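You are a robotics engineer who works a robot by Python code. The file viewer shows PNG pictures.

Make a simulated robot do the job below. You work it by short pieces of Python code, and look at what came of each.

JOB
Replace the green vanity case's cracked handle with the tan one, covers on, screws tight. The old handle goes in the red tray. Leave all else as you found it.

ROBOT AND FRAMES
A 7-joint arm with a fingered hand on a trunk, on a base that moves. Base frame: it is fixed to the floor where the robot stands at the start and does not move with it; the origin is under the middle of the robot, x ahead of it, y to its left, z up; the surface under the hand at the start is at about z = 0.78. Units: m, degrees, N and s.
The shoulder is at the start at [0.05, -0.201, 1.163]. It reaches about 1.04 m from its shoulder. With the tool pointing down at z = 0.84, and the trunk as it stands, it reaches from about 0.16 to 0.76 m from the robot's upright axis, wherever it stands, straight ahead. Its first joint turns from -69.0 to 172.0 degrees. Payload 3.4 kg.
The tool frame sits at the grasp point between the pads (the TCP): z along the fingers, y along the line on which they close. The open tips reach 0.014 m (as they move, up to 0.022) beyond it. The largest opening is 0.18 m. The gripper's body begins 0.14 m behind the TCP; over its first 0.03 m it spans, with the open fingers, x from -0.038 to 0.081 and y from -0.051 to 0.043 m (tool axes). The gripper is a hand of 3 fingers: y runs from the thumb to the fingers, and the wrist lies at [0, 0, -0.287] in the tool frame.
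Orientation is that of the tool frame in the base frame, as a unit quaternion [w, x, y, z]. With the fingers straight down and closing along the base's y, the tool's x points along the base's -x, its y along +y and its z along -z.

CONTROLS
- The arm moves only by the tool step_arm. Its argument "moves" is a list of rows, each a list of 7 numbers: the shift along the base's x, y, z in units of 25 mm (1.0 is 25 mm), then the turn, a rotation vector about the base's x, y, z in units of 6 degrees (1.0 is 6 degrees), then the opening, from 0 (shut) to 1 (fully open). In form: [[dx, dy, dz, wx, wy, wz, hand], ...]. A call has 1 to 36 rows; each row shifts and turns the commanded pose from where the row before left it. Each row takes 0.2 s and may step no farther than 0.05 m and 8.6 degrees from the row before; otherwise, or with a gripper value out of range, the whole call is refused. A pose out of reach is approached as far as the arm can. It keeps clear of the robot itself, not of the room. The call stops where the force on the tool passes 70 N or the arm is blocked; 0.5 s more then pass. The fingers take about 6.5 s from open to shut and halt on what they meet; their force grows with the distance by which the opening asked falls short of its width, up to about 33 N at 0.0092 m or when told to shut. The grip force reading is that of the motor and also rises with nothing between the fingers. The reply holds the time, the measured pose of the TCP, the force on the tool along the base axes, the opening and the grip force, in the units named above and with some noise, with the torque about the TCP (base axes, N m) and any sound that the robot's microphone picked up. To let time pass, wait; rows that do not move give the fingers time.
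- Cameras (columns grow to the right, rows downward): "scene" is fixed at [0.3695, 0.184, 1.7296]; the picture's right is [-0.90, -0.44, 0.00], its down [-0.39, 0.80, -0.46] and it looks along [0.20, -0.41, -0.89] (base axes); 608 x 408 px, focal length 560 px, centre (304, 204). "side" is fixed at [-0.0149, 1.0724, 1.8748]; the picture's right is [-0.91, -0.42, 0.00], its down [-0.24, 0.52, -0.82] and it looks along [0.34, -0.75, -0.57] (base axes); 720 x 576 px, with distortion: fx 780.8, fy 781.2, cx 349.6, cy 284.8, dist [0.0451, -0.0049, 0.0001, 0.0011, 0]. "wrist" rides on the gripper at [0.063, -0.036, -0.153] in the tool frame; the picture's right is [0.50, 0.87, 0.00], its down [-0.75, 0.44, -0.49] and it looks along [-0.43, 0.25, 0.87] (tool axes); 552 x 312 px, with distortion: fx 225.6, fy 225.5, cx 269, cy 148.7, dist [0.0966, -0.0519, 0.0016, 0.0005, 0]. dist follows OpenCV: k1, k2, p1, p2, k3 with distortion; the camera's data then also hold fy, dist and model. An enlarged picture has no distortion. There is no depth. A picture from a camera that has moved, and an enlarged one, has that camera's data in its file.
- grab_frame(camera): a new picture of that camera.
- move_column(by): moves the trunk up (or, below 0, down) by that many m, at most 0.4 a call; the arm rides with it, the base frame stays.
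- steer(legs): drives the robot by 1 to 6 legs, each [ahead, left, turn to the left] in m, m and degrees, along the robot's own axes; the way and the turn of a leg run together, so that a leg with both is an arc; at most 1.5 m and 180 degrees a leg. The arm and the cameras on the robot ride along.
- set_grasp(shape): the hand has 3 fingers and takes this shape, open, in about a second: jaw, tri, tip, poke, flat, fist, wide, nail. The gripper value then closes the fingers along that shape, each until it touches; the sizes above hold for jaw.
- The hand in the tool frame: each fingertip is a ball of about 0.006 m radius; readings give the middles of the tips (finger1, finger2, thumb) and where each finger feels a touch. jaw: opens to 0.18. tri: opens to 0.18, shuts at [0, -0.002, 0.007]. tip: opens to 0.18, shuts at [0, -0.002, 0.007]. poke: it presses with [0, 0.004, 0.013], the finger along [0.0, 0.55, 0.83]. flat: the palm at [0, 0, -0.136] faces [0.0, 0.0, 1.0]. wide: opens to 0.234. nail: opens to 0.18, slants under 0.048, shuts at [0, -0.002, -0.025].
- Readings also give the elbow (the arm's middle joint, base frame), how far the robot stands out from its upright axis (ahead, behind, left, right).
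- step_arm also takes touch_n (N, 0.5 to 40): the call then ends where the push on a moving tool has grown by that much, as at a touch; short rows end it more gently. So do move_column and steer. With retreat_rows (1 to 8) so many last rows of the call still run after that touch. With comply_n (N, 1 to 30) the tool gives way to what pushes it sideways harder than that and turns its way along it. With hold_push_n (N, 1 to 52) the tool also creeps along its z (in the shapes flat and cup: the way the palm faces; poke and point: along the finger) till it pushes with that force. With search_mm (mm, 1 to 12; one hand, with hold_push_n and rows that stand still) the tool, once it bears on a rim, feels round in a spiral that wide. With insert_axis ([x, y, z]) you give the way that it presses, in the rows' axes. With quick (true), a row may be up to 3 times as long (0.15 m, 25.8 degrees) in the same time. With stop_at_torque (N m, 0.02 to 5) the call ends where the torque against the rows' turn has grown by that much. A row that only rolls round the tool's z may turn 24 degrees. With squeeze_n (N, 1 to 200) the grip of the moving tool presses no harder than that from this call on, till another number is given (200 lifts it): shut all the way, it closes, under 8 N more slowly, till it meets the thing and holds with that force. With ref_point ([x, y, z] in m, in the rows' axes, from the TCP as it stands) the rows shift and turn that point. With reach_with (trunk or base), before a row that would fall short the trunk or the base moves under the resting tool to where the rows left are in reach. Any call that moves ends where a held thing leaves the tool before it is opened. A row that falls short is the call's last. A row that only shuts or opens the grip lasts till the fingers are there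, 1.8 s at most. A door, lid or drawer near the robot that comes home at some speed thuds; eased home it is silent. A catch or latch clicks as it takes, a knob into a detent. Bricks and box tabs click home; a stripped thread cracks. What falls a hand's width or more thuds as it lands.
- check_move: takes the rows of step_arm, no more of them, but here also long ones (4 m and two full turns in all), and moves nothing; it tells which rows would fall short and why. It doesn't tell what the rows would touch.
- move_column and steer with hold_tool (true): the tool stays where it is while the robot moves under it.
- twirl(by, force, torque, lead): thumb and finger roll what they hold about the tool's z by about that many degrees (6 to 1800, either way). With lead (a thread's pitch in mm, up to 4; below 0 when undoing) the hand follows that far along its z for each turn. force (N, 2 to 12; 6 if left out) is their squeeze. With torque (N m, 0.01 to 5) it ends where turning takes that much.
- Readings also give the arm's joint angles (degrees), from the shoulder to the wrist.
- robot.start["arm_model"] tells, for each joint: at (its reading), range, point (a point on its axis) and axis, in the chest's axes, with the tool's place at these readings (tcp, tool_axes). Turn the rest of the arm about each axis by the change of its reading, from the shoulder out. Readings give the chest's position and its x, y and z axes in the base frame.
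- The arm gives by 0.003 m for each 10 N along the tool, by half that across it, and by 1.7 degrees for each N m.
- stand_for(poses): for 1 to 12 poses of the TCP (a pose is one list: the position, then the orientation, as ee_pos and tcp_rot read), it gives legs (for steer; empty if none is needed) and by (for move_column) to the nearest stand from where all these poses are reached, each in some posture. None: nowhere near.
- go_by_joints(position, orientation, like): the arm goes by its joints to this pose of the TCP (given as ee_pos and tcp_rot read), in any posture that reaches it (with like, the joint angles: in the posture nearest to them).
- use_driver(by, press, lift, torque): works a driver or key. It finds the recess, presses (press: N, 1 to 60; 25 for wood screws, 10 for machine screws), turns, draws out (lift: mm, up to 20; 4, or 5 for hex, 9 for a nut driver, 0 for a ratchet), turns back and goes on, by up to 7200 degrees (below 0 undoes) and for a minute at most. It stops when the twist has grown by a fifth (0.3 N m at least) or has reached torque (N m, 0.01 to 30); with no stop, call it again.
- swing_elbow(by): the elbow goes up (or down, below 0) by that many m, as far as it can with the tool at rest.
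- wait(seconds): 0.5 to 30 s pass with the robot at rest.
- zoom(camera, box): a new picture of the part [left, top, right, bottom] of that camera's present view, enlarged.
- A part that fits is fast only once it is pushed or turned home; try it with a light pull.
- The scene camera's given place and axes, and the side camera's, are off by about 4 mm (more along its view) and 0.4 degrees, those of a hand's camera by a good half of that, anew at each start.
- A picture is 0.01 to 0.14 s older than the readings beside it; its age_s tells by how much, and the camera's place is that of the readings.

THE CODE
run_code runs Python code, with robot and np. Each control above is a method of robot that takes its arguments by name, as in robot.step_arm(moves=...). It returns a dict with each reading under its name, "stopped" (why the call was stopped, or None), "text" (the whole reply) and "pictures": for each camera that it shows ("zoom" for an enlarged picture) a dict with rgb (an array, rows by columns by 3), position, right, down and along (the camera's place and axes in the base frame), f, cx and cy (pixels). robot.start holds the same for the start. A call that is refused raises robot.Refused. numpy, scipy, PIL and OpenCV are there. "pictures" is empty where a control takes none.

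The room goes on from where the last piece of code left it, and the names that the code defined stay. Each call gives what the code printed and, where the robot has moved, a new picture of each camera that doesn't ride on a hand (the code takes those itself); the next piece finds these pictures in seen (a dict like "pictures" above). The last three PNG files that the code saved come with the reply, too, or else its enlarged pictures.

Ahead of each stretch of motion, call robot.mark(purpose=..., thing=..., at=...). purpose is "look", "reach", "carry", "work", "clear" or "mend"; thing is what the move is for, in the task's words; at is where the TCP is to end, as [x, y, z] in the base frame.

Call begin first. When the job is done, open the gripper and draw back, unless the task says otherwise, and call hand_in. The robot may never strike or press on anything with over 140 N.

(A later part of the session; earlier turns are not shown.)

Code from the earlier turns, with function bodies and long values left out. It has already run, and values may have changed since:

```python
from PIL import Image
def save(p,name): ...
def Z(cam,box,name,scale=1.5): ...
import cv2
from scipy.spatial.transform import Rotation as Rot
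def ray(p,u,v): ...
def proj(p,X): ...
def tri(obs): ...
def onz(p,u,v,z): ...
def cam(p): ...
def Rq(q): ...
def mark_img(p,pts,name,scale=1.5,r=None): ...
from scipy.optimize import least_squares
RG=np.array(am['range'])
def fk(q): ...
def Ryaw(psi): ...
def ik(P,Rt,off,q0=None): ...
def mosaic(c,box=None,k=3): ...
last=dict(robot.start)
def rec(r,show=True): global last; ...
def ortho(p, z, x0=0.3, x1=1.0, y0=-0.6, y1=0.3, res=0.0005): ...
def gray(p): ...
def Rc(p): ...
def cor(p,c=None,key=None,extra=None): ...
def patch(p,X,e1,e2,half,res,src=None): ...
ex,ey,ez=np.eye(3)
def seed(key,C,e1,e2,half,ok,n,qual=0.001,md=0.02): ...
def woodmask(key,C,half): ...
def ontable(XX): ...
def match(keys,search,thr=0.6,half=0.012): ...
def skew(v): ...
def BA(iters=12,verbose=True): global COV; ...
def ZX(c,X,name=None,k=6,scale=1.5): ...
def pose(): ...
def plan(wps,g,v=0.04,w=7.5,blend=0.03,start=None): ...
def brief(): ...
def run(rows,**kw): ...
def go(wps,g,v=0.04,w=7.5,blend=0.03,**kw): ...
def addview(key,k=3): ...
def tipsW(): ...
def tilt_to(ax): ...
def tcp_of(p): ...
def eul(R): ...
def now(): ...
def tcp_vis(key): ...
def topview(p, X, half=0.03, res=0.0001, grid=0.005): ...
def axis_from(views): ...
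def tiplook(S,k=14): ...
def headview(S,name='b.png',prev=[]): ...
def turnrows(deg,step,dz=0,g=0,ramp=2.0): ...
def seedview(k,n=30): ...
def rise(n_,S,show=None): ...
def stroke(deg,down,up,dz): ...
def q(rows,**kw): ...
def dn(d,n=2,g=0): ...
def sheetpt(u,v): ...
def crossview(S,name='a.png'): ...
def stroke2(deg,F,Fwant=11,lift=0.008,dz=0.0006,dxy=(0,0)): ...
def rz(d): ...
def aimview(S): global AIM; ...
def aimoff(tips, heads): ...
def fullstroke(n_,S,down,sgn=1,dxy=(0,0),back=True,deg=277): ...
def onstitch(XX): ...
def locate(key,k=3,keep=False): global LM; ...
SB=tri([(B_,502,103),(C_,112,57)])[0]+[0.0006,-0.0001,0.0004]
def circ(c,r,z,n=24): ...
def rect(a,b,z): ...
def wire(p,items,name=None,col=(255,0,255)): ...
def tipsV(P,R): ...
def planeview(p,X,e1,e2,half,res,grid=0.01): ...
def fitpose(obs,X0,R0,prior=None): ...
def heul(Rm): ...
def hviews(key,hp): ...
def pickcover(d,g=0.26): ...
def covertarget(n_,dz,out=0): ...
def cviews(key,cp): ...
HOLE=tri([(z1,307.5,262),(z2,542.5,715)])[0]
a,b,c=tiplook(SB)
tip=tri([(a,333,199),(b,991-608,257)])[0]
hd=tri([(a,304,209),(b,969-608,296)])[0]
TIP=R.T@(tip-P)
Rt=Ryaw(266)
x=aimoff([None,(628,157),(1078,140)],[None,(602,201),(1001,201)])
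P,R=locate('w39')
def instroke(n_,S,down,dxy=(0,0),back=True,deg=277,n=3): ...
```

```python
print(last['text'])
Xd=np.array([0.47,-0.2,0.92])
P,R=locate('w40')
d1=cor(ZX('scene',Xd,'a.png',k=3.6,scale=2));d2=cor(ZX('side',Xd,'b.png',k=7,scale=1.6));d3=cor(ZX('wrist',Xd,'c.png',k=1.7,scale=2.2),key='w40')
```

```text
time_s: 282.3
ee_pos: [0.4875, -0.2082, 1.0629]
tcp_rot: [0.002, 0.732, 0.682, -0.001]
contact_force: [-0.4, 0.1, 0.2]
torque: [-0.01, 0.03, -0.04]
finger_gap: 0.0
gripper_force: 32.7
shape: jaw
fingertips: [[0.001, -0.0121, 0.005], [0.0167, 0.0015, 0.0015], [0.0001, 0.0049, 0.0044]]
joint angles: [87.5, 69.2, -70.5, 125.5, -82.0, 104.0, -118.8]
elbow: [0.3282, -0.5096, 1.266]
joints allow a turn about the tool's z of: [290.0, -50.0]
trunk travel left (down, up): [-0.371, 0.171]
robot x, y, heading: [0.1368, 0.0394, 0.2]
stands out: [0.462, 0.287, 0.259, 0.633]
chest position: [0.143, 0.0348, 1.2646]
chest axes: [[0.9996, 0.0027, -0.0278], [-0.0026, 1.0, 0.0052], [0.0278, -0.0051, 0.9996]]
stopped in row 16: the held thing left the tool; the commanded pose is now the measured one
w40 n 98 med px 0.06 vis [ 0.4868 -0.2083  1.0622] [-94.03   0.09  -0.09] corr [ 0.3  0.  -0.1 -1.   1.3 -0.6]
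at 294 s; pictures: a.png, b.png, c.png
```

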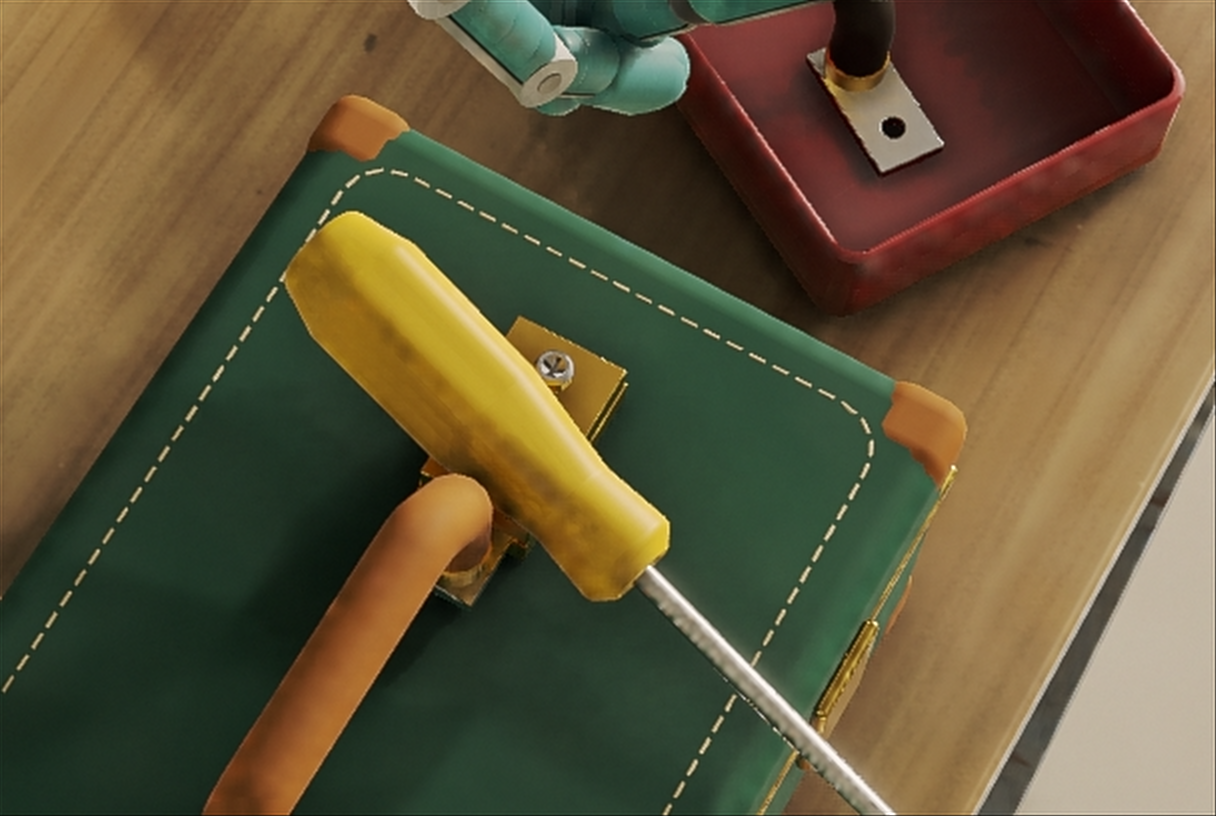

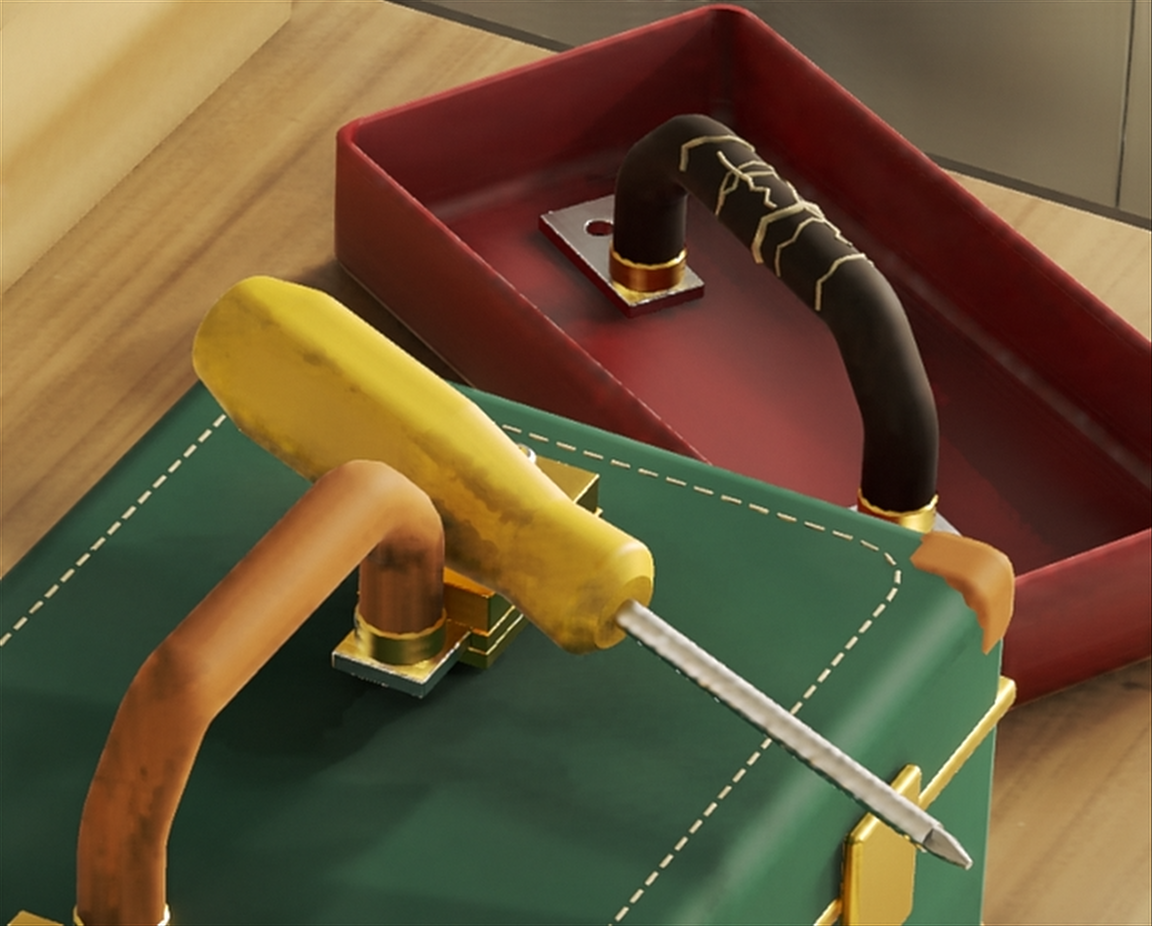

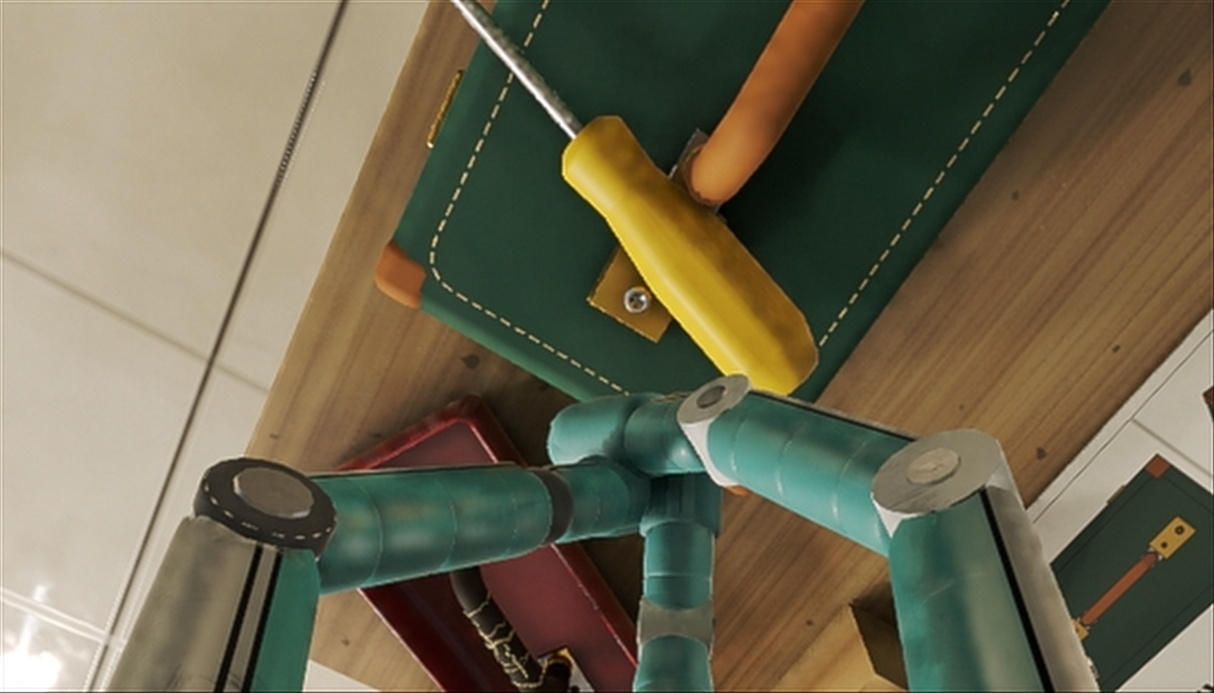

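```python
C0=np.array([0.46,-0.185,0.915])
d1=cor(ZX('scene',C0,k=3,scale=1.6));d2=cor(ZX('side',C0,k=5,scale=1.4));d3=cor(ZX('wrist',C0,k=1.0,scale=2))
for n,d in (('a',d1),('b',d2),('c',d3)):
    Image.fromarray(d['rgb']).save(n+'.png');print(d['rgb'].shape)
print(last['text'])
```

```text
(652, 972, 3)
(810, 1007, 3)
(630, 1104, 3)
time_s: 282.3
ee_pos: [0.4875, -0.2082, 1.0629]
tcp_rot: [0.002, 0.732, 0.682, -0.001]
contact_force: [-0.4, 0.1, 0.2]
torque: [-0.01, 0.03, -0.04]
finger_gap: 0.0
gripper_force: 32.7
shape: jaw
fingertips: [[0.001, -0.0121, 0.005], [0.0167, 0.0015, 0.0015], [0.0001, 0.0049, 0.0044]]
joint angles: [87.5, 69.2, -70.5, 125.5, -82.0, 104.0, -118.8]
elbow: [0.3282, -0.5096, 1.266]
joints allow a turn about the tool's z of: [290.0, -50.0]
trunk travel left (down, up): [-0.371, 0.171]
robot x, y, heading: [0.1368, 0.0394, 0.2]
stands out: [0.462, 0.287, 0.259, 0.633]
chest position: [0.143, 0.0348, 1.2646]
chest axes: [[0.9996, 0.0027, -0.0278], [-0.0026, 1.0, 0.0052], [0.0278, -0.0051, 0.9996]]
stopped in row 16: the held thing left the tool; the commanded pose is now the measured one
at 297 s; pictures: a.png, b.png, c.png
```

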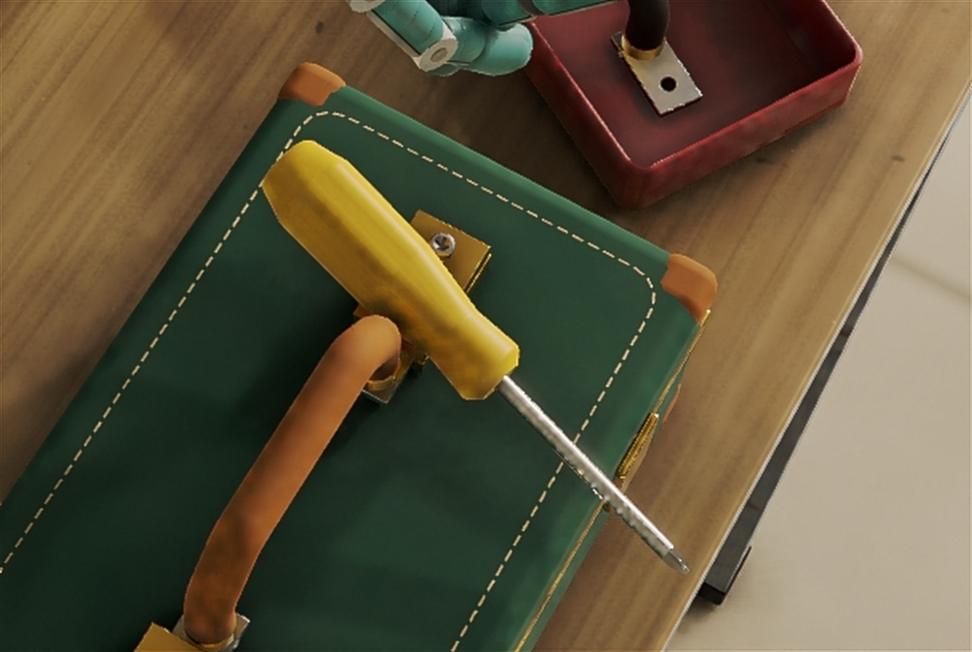

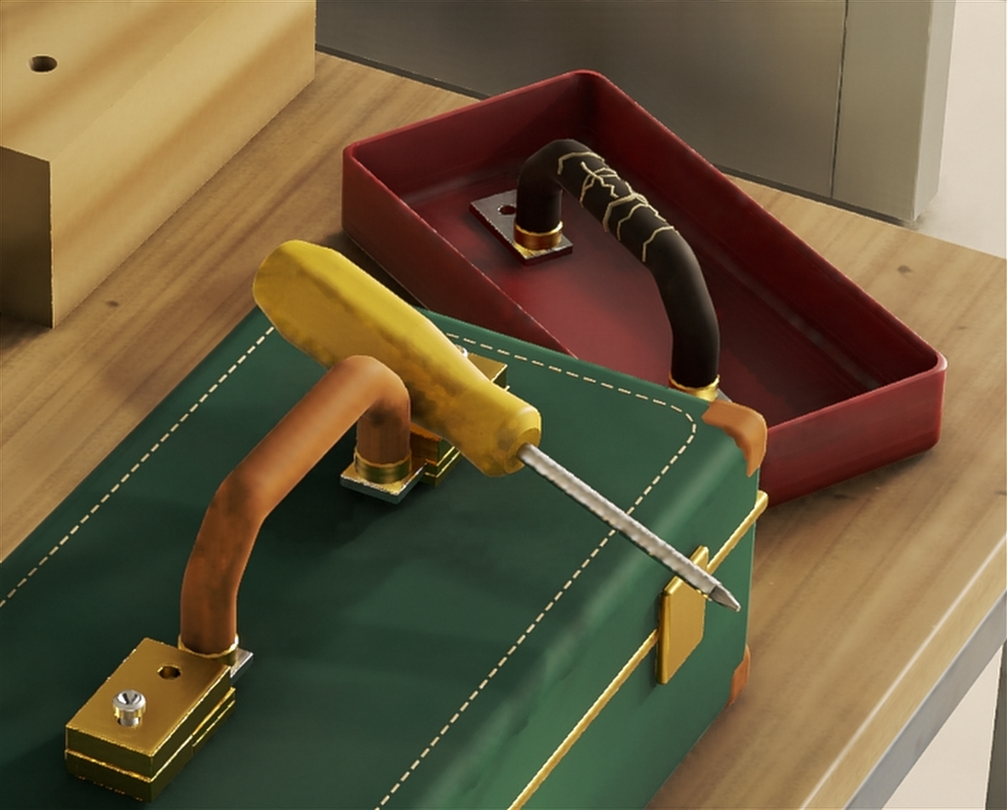

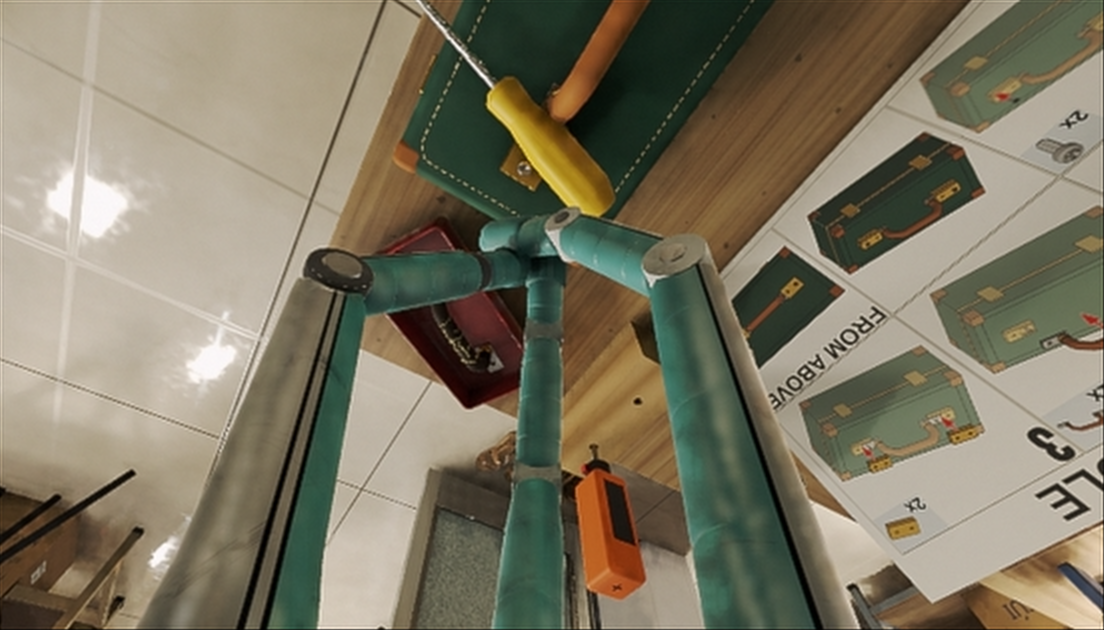

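```python
T_,e=tri([(d1,688,571),(d2,739,609)]);print(T_,e)
J_,e=tri([(d1,503,382),(d2,524,452),(d3,494,86)]);print(J_,e)
J2,e=tri([(d1,503,382),(d2,524,452)]);print(J2,e)
a=(T_-J_);print(np.linalg.norm(a));a/=np.linalg.norm(a);print(a,np.degrees(np.arctan2(a[1],a[0])),np.degrees(np.arcsin(a[2])))
B_=T_-a*0.19;print(B_,proj(d1,B_),proj(d2,B_),proj(d3,B_))
print(robot.start['arm_model'])
save(cor(ZX('side',np.array([0.55,-0.2,0.95]),k=1.6,scale=1.4)),'a.png')
save(cor(ZX('scene',np.array([0.55,-0.2,0.95]),k=1,scale=1.8)),'b.png')
```

```text
[ 0.3683 -0.1418  0.8976] [0.0001 0.0001]
[ 0.4468 -0.1701  0.9116] [0.0006 0.0007 0.0011]
[ 0.4476 -0.1708  0.9105] [0.0002 0.0002]
0.08459448649332547
[-0.9279  0.3341 -0.1653] 160.19663015954166 -9.514679166680521
[ 0.5446 -0.2053  0.929 ] [283.7842 159.05  ] [275.3488 265.1457] [604.6341 211.051 ]
{'at': [98.57, 29.66, -64.94, 103.1, -81.14, 115.16, 165.92], 'range': [[-66.0, 170.0], [-23.0, 147.0], [-147.0, 147.0], [2.0, 144.0], [-164.0, 164.0], [-115.0, 115.0], [-172.0, 172.0]], 'point': [[0.0156, -0.1222, 0.0007], [0.0156, -0.1972, 0.0009], [0.1147, -0.2543, 0.0164], [0.3582, -0.3622, 0.0682], [0.4076, -0.2719, 0.1261], [0.3856, -0.0431, 0.2257], [0.3915, -0.0434, 0.1711]], 'axis': [[-0.0003, -1.0, 0.0033], [0.1527, -0.0033, -0.9883], [0.8586, -0.4947, 0.1343], [-0.3456, -0.3651, 0.8644], [0.1741, 0.8802, 0.4414], [-0.9643, 0.2432, -0.1047], [0.1065, -0.0055, -0.9943]], 'slides': [False, False, False, False, False, False, False], 'tcp': [0.4162, -0.0447, -0.0598], 'tool_axes': [[-0.9943, 0.0, -0.1065], [0.0006, 1.0, -0.0055], [0.1065, -0.0055, -0.9943]]}
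at 300 s; pictures: a.png, b.png
```

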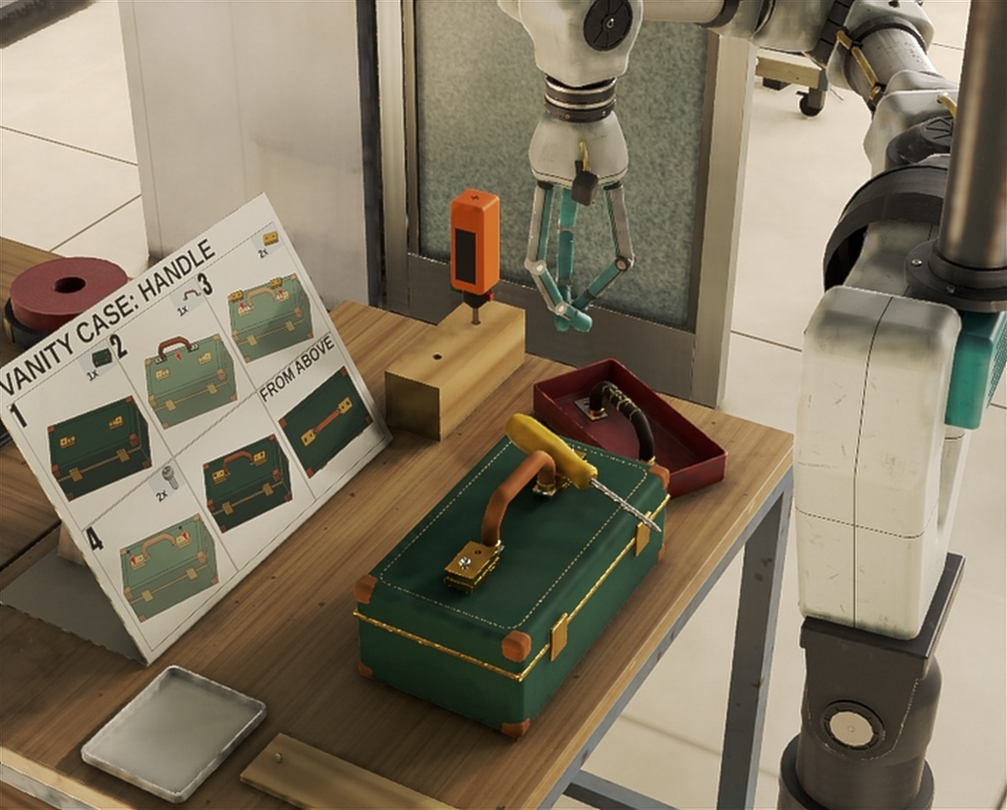

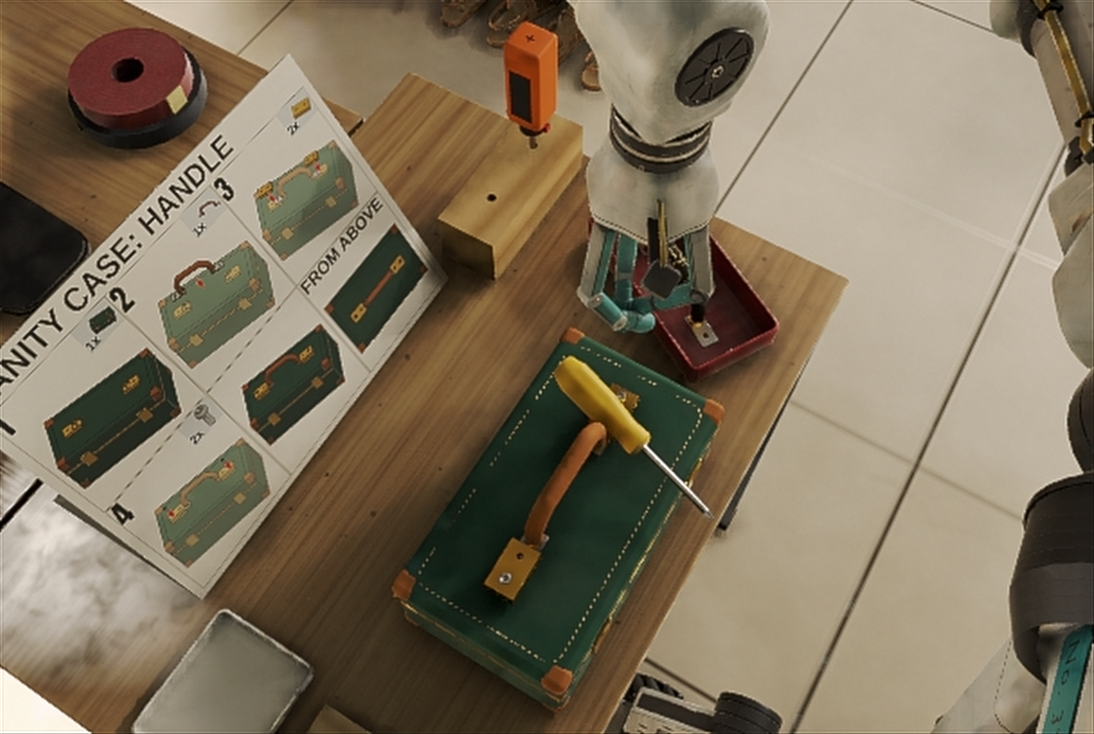

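```python
C1=B_+a*0.055
h1=cor(ZX('scene',C1,k=6,scale=1.6));h2=cor(ZX('side',C1,k=12,scale=1.4));h3=cor(ZX('wrist',C1,k=3.5,scale=2))
for n,d in (('a',h1),('b',h2),('c',h3)):
    Image.fromarray(d['rgb']).save(n+'.png');print(d['rgb'].shape)
```

```text
(652, 972, 3)
(810, 1007, 3)
(630, 1104, 3)
at 302 s; pictures: a.png, b.png, c.png
```

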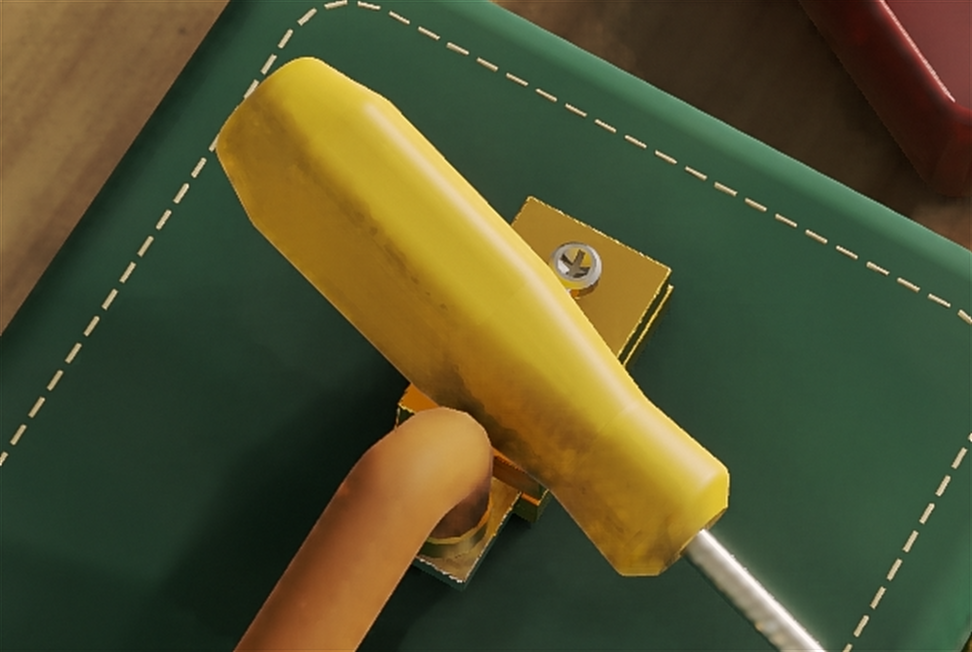

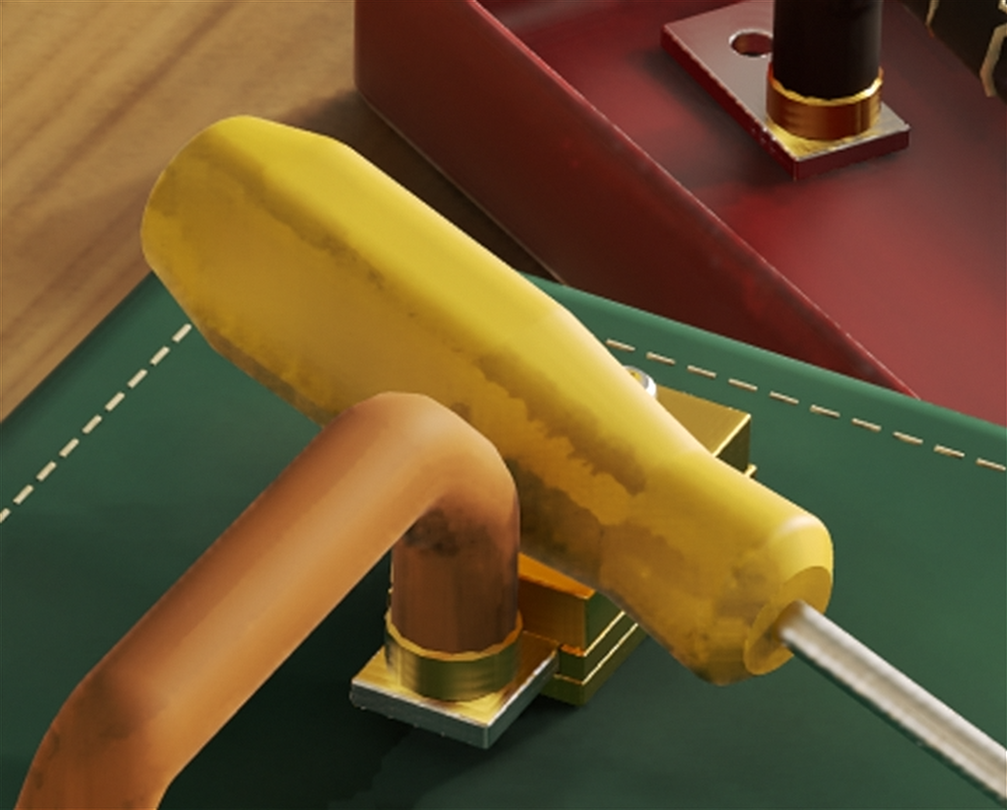

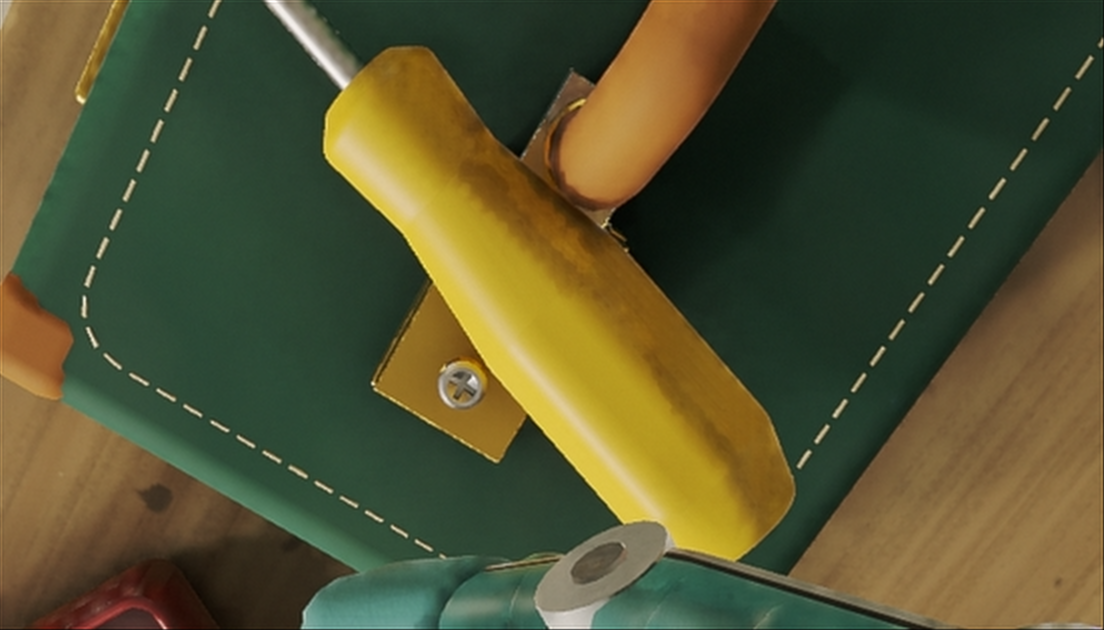

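```python
Pv,Rv=locate('w41');print(now()[0])
h3=cor(ZX('wrist',C1,k=3.5,scale=2),key='w41')
def ymask(p):
    h=cv2.cvtColor(p['rgb'],cv2.COLOR_RGB2HSV);return ((h[...,0]>17)&(h[...,0]<35)&(h[...,1]>110)&(h[...,2]>60)).astype(np.uint8)
def gmask(p):
    h=cv2.cvtColor(p['rgb'],cv2.COLOR_RGB2HSV);return (((h[...,0]>50)&(h[...,0]<95))|(h[...,0]>170)|(h[...,0]<4)).astype(np.uint8)
def sil(p):
    m=ymask(p);n,l,st,_=cv2.connectedComponentsWithStats(m);m=(l==1+np.argmax(st[1:,4])).astype(np.uint8)
    c=max(cv2.findContours(m,cv2.RETR_EXTERNAL,cv2.CHAIN_APPROX_NONE)[0],key=len)[:,0]
    g=cv2.dilate(gmask(p),np.ones((7,7),np.uint8));c=c[g[c[:,1],c[:,0]]>0]
    return c[::4]
SS=np.array([0,0.003,0.016,0.055,0.08,0.1,0.105])
def resid(x,obs,rs=None):
    Bq=x[:3];az,el=np.radians(x[3:5]);aa=np.array([np.cos(az)*np.cos(el),np.sin(az)*np.cos(el),np.sin(el)])
    rr=x[5:] if rs is None else rs
    s=np.linspace(0,0.105,106);r=np.interp(s,SS,rr);out=[]
    for o,D in obs:
        t=((Bq-o)@aa+s[None])/(D@aa)[:,None];X=o+t[...,None]*D[:,None]-(Bq+s[:,None]*aa)[None]
        out.append((np.linalg.norm(X,axis=2)-r).min(1)*1000)
    return np.concatenate(out)
def rays(p,c): 
    L=[ray(p,u,v) for u,v in c];return L[0][0],np.array([l[1] for l in L])
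obs=[rays(p,sil(p)) for p in (h1,h2,h3)]
def full(x):
    az,el=np.radians(x[3:5]);aa=np.array([np.cos(az)*np.cos(el),np.sin(az)*np.cos(el),np.sin(el)])
    return np.r_[resid(x,obs),np.cross(T_-x[:3],aa)*3000]
x0=np.r_[B_,160.2,-9.5,0.009,0.012,0.015,0.015,0.011,0.013,0.008]
r=least_squares(full,x0,loss='cauchy',f_scale=0.5,x_scale=[.001]*3+[1,1]+[.001]*7);print(r.x,np.median(abs(r.fun)))
DB=r.x[:3];az,el=np.radians(r.x[3:5]);DA=np.array([np.cos(az)*np.cos(el),np.sin(az)*np.cos(el),np.sin(el)]);DR_=r.x[5:]
i=0
for o,D in obs: print(np.percentile(r.fun[i:i+len(D)],[10,50,90]));i+=len(D)
print((T_-DB)@DA)
th=np.linspace(0,2*np.pi,25)
DRV=[np.array([[rr*np.cos(t),rr*np.sin(t),s] for t in th]) for s,rr in zip(SS,DR_)]+[np.array([[0,0,0.105],[0,0,0.19]])]
for n,d in (('a',h1),('b',h2),('c',h3)): wire(d,[(DRV,DB,tilt_to(DA))],n+'.png')
```

```text
w41 n 98 med px 0.06 vis [ 0.4867 -0.2083  1.0622] [-94.03   0.09  -0.1 ] corr [ 0.3 -0.  -0.1 -1.1  1.3 -0.6]
[ 0.4862 -0.2084  1.0621]
[  0.5448  -0.205    0.9284 160.1315  -9.0692   0.0087   0.0122   0.0158   0.0156   0.0117   0.0127   0.0074] 0.3265624618711653
[-0.4115  0.0439  9.5301]
[-0.3341 -0.1167  0.2065]
[-0.3404  0.2911 15.6677]
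0.1900068117900087
at 310 s; pictures: a.png, b.png, c.png
```

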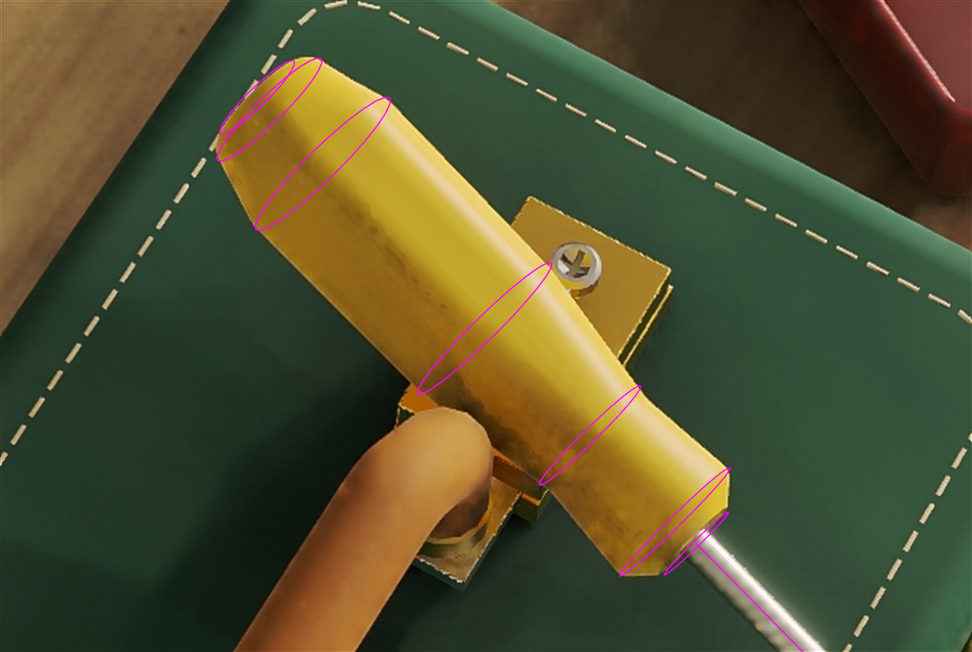

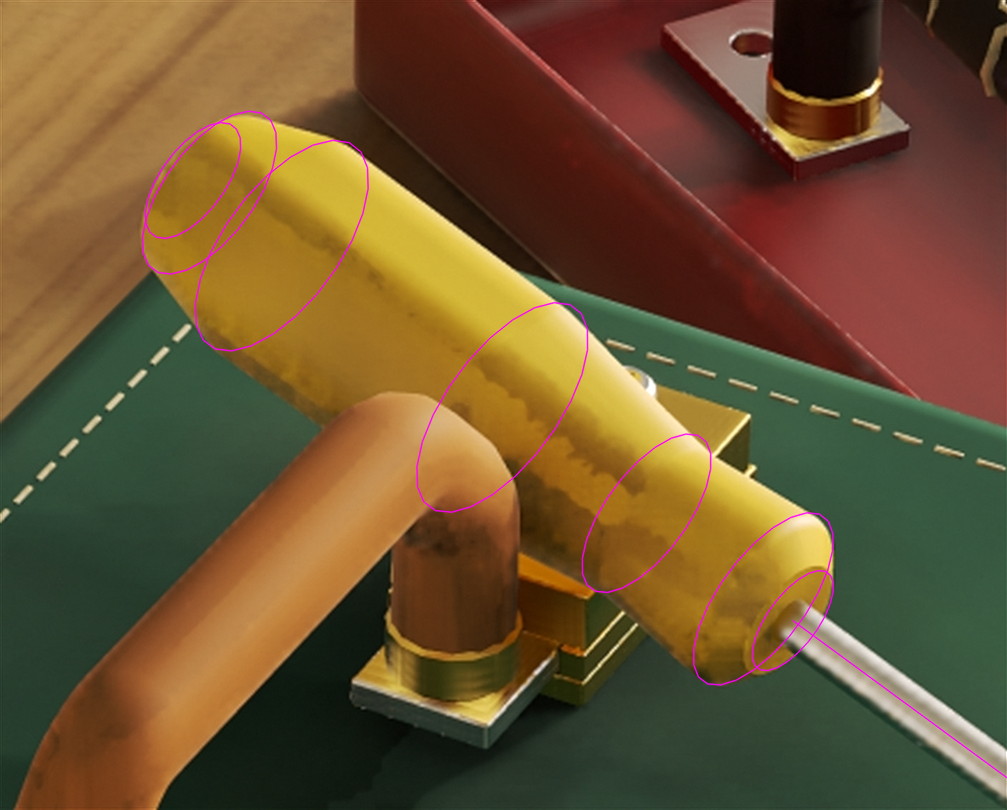

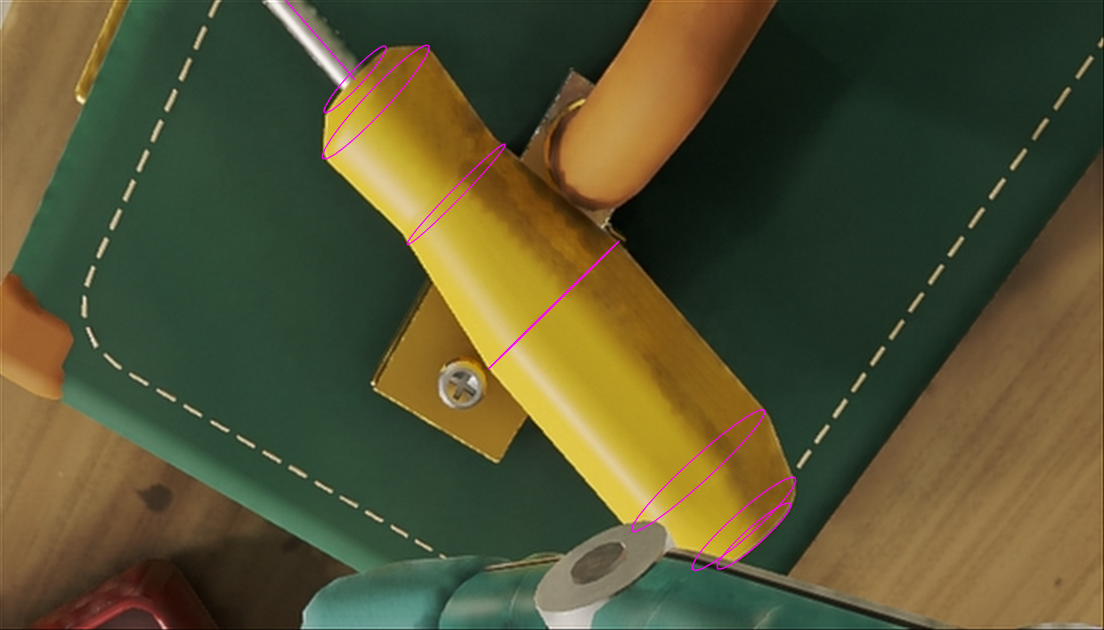

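```python
lat=np.cross(DA,ez);lat/=np.linalg.norm(lat);nup=np.cross(lat,DA);print(lat,nup)
def gpose(roll,s0=0.036):
    c,s_=np.cos(np.radians(roll)),np.sin(np.radians(roll));z=-(c*nup+s_*lat);x=-DA;y=np.cross(z,x);R=np.c_[x,y,z]
    return DB+DA*s0-R@np.array([0,-0.0062,0.006]),R
for roll in (30,20):
    Pg,Rg=gpose(roll);print(Pg,Rg[:,2])
    rows=plan([(Pg-Rg[:,2]*0.05,Rg),(Pg,None)],0.33,start=(Pv,Rv));print(len(rows));print(robot.check_move(moves=rows)['text'])
Pg,Rg=gpose(30)
def longrow(A,B,g): return [*map(float,(B[0]-A[0])/0.025),*map(float,np.degrees(Rot.from_matrix(B[1]@A[1].T).as_rotvec())/6),g]
print(HOLE)
for al in (-30,-15,0,15):
    z=np.array([np.cos(np.radians(al)),np.sin(np.radians(al)),0]);Rh=np.c_[ez,np.cross(z,ez),z]
    Ph=np.array([HOLE[0],HOLE[1],0.9747-0.036])-Rh@np.array([0,-0.0062,0.006])
    W=[(Pv,Rv),(Pg-Rg[:,2]*0.05,Rg),(Pg,Rg),(Pg+[0,0,0.08],Rg),(Ph+[0,0,0.10],Rh),(Ph,Rh),(Ph-z*0.06,Rh)]
    print(al,robot.check_move(moves=[longrow(W[i],W[i+1],0.3) for i in range(len(W)-1)])['text'])
```

```text
[ 0.3399  0.9405 -0.    ] [-0.1482  0.0536  0.9875]
[ 0.5093 -0.1947  0.931 ] [-0.0415 -0.5166 -0.8552]
18
every row is in reach
fingertips at the last pose, as now bent (base frame): [[0.514, -0.188, 0.921], [0.523, -0.203, 0.933], [0.507, -0.201, 0.929]]
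[ 0.5089 -0.1961  0.9304] [ 0.0231 -0.372  -0.9279]
18
every row is in reach
fingertips at the last pose, as now bent (base frame): [[0.514, -0.188, 0.922], [0.523, -0.204, 0.932], [0.507, -0.203, 0.927]]
[ 0.7178 -0.394   0.8486]
-30 would fall short: row 4, 5, 6 (row 4: joint 3, 5 at its end (1 is at the shoulder); short by 0.055 m and 16.0 degrees; another posture of the arm reaches the last pose; with reach_with the robot looks for a place from which the rows are in reach)
fingertips at the last pose, as now bent (base frame): [[0.668, -0.358, 0.94], [0.658, -0.369, 0.955], [0.659, -0.373, 0.939]]
-15 would fall short: row 4, 5, 6 (row 4: joint 3, 4, 5 at its end (1 is at the shoulder); short by 0.084 m and 26.0 degrees; another posture of the arm reaches the last pose; with reach_with the robot looks for a place from which the rows are in reach)
fingertips at the last pose, as now bent (base frame): [[0.66, -0.373, 0.94], [0.654, -0.385, 0.955], [0.656, -0.389, 0.939]]
0 would fall short: row 4, 5, 6 (row 4: joint 3, 4 at its end (1 is at the shoulder); short by 0.121 m and 40.0 degrees; another posture of the arm reaches the last pose; with reach_with the robot looks for a place from which the rows are in reach)
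fingertips at the last pose, as now bent (base frame): [[0.657, -0.388, 0.94], [0.654, -0.402, 0.955], [0.657, -0.405, 0.939]]
15 would fall short: row 4, 5, 6 (row 4: joint 3, 5 at its end (1 is at the shoulder); short by 0.005 m and 2.0 degrees; another posture of the arm reaches the last pose; with reach_with the robot looks for a place from which the rows are in reach)
fingertips at the last pose, as now bent (base frame): [[0.657, -0.404, 0.94], [0.658, -0.418, 0.955], [0.661, -0.42, 0.939]]
at 314 s; pictures: scene, side
```

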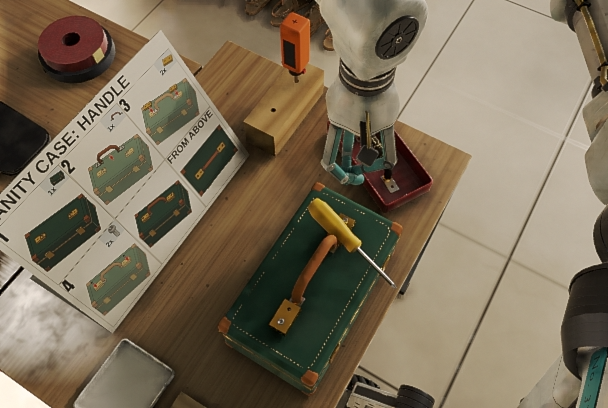

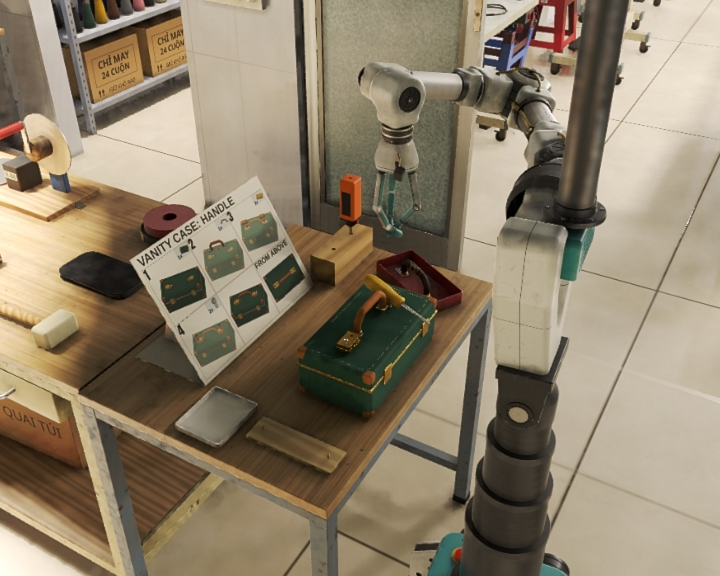

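```python
CH=np.array(last['chest position']);CA=np.array(last['chest axes']).T
qn=np.array(last['joint angles']);p,R,pts=fk(qn);print(CH+CA@p,Pv)
def simpath(rows,start,q0,off=np.zeros(3),every=4):
    P,R=start;P=P.copy();qq=q0.copy()
    for i,rw in enumerate(rows):
        P=P+np.array(rw[:3])*0.025;R=Rot.from_rotvec(np.radians(np.array(rw[3:6])*6)).as_matrix()@R
        qq,e,el_=ik(P,R,off,np.clip(qq,RG[:,0]+.01,RG[:,1]-.01))
        if every and (i%every==0 or i==len(rows)-1): print('  ',i,qq.round(0),round(e,1),el_.round(2))
    return qq
qg=simpath(plan([(Pg-Rg[:,2]*0.05,Rg),(Pg,None)],0.33,start=(Pv,Rv)),(Pv,Rv),qn,every=9)
def hpose(al):
    z=np.array([np.cos(np.radians(al)),np.sin(np.radians(al)),0]);Rh=np.c_[ez,np.cross(z,ez),z]
    return np.array([HOLE[0],HOLE[1],0.9747-0.036])-Rh@np.array([0,-0.0062,0.006]),Rh
for al in (0,15,20,30):
    Ph,Rh=hpose(al);print(al)
    simpath(plan([(Pg+[0,0,0.08],Rg),(Ph+[0,0,0.10],Rh),(Ph,Rh)],0.2,start=(Pg,Rg)),(Pg,Rg),qg)
    W=[(Pv,Rv),(Pg-Rg[:,2]*0.05,Rg),(Pg,Rg),(Pg+[0,0,0.08],Rg),(Ph+[0,0,0.10],Rh),(Ph,Rh),(Ph-Rh[:,2]*0.04,Rh)]
    rr=robot.check_move(moves=[longrow(W[i],W[i+1],0.3) for i in range(len(W)-1)]);print(rr['text'].split('\n')[0])
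print(rr.keys())
```

```text
[ 0.4828 -0.2046  1.0646] [ 0.4867 -0.2083  1.0622]
   0 [  87.   69.  -71.  125.  -83.  104. -117.] 0.0 [ 0.32 -0.51  1.26]
   9 [  86.   51.  -80.  128. -100.  115.  -37.] 0.0 [ 0.43 -0.44  1.25]
   17 [  89.   42. -100.  116. -102.  112.    7.] 0.0 [ 0.47 -0.39  1.24]
0
   0 [  90.   42.  -99.  117. -101.  113.    7.] 0.0 [ 0.47 -0.39  1.25]
   4 [ 101.   51.  -98.  128. -107.  111.    2.] 0.0 [ 0.42 -0.44  1.3 ]
   8 [ 102.   74. -102.  142. -138.   93.   -8.] 0.0 [ 0.3  -0.52  1.28]
   12 [ 143.  115. -147.  138. -164.   48.  -34.] 9.5 [ 0.09 -0.52  1.13]
   16 [ 140.  124. -147.  118. -164.    6.  -44.] 51.3 [ 0.04 -0.49  1.09]
   18 [ 136.  124. -147.  116. -164.    3.  -44.] 76.0 [ 0.04 -0.49  1.1 ]
would fall short: row 4, 5, 6 (row 4: joint 3, 4 at its end (1 is at the shoulder); short by 0.121 m and 40.0 degrees; another posture of the arm reaches the last pose; with reach_with the robot looks for a place from which the rows are in reach)
15
   0 [  90.   42.  -99.  117. -101.  113.    7.] 0.0 [ 0.47 -0.39  1.25]
   4 [ 101.   52.  -97.  128. -106.  110.    0.] 0.0 [ 0.42 -0.45  1.3 ]
   8 [ 102.   79.  -99.  142. -133.   86.  -16.] 0.0 [ 0.26 -0.53  1.28]
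   12 [  97.  102. -107.  136. -161.   37.  -21.] 0.0 [ 0.11 -0.55  1.25]
   16 [ 136.  112. -147.  109. -164.  -11.  -36.] 16.0 [ 0.09 -0.53  1.15]
   19 [ 130.  111. -147.  107. -164.  -14.  -37.] 63.9 [ 0.08 -0.53  1.17]
would fall short: row 4, 5, 6 (row 4: joint 3, 5 at its end (1 is at the shoulder); short by 0.005 m and 2.0 degrees; another posture of the arm reaches the last pose; with reach_with the robot looks for a place from which the rows are in reach)
20
   0 [  90.   42.  -99.  117. -101.  113.    7.] 0.0 [ 0.47 -0.39  1.25]
   4 [ 101.   53.  -97.  129. -106.  109.   -1.] 0.0 [ 0.41 -0.45  1.3 ]
   8 [ 101.   82.  -99.  142. -132.   82.  -20.] 0.0 [ 0.25 -0.54  1.27]
   12 [  97.  104. -107.  133. -155.   29.  -28.] 0.0 [ 0.1  -0.54  1.25]
   16 [ 118.   95. -147.   97. -126.  -33.  -65.] 0.0 [ 0.16 -0.55  1.23]
   19 [  93.   78. -147.   84. -104.  -57.  -77.] 0.0 [ 0.26 -0.54  1.24]
every row is in reach
30
   0 [  90.   42.  -99.  117. -101.  113.    7.] 0.0 [ 0.47 -0.39  1.25]
   4 [ 100.   53.  -96.  128. -105.  109.   -2.] 0.0 [ 0.41 -0.45  1.3 ]
   8 [ 101.   83.  -97.  141. -127.   80.  -25.] 0.0 [ 0.24 -0.54  1.27]
   12 [  93.  104. -103.  129. -134.   25.  -48.] 0.0 [ 0.09 -0.54  1.25]
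   16 [  72.   95.  -97.   98. -141.  -32.  -47.] 0.0 [ 0.15 -0.55  1.26]
   20 [  62.   81. -103.   77. -131.  -53.  -58.] 0.0 [ 0.24 -0.54  1.21]
every row is in reach
dict_keys(['stopped', 'text', 'every row is in reach', 'fingertips at the last pose, as now bent (base frame)', 'pictures'])
at 318 s; pictures: scene, side
```

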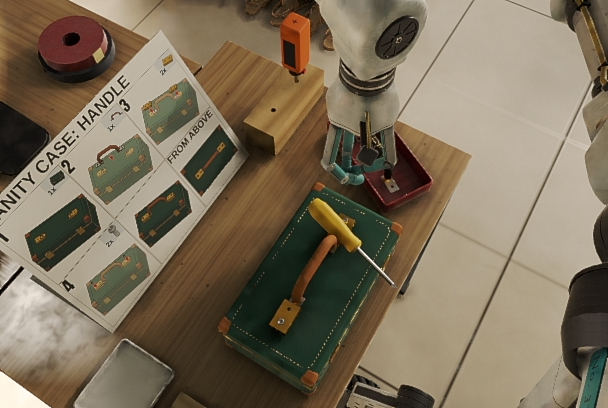

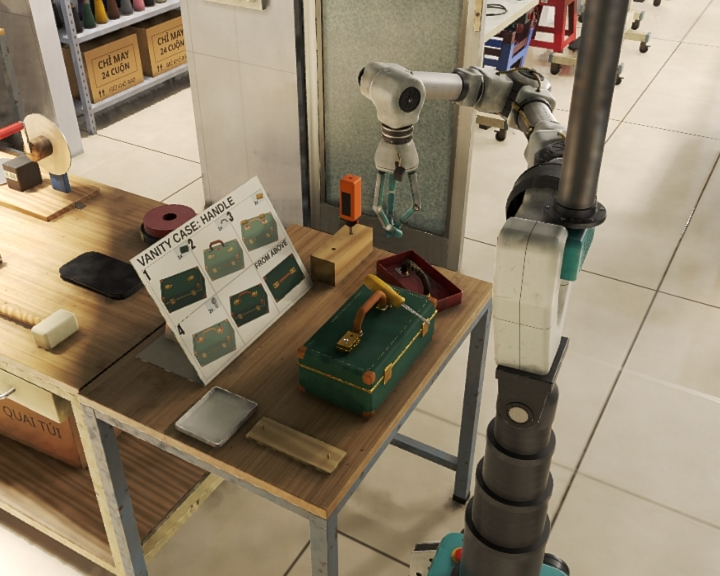

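```python
robot.mark(purpose="mend",thing="fallen yellow screwdriver",at=[float(x) for x in Pg])
rows=plan([(Pg-Rg[:,2]*0.075,Rg),(Pg-Rg[:,2]*0.035,None)],0.34,start=(Pv,Rv),blend=0.02)
q(rows);print(last['fingertips'],last['joint angles'],last['gripper_force'])
Pv,Rv=locate('w42');print('err',Rg.T@(Pv-Pg),np.degrees(Rot.from_matrix(Rg.T@Rv).as_rotvec()))
h1=cor(ZX('scene',C1,k=4,scale=1.2));h2=cor(ZX('side',C1,k=7,scale=1.1));h3=cor(ZX('wrist',C1,k=1.6,scale=2),key='w42')
for n,d in (('a',h1),('b',h2),('c',h3)): wire(d,[(DRV,DB,tilt_to(DA))],n+'.png')
```

```text
322.3 [ 0.5103 -0.1768  0.9614] [158.43   2.44 -31.22] F [-0.2, 1.4, 0.3] T [0.03, -0.01, 0.0] gap 0.0609 []
[[0.0311, 0.0183, 0.0078], [-0.0316, 0.0169, 0.0073], [0.0001, -0.0379, 0.0064]] [106.9, 34.7, -116.4, 116.6, -89.8, 100.2, 11.1] 0.0
w42 n 17 med px 0.07 vis [ 0.5109 -0.1767  0.9614] [158.4    2.44 -31.27] corr [-0.1 -0.6 -0.3 -0.1  0.4  0.8]
err [ 0.0002  0.0003 -0.0354] [-0.1469 -0.0009 -0.0315]
at 322 s; pictures: scene, side, a.png, b.png, c.png
```

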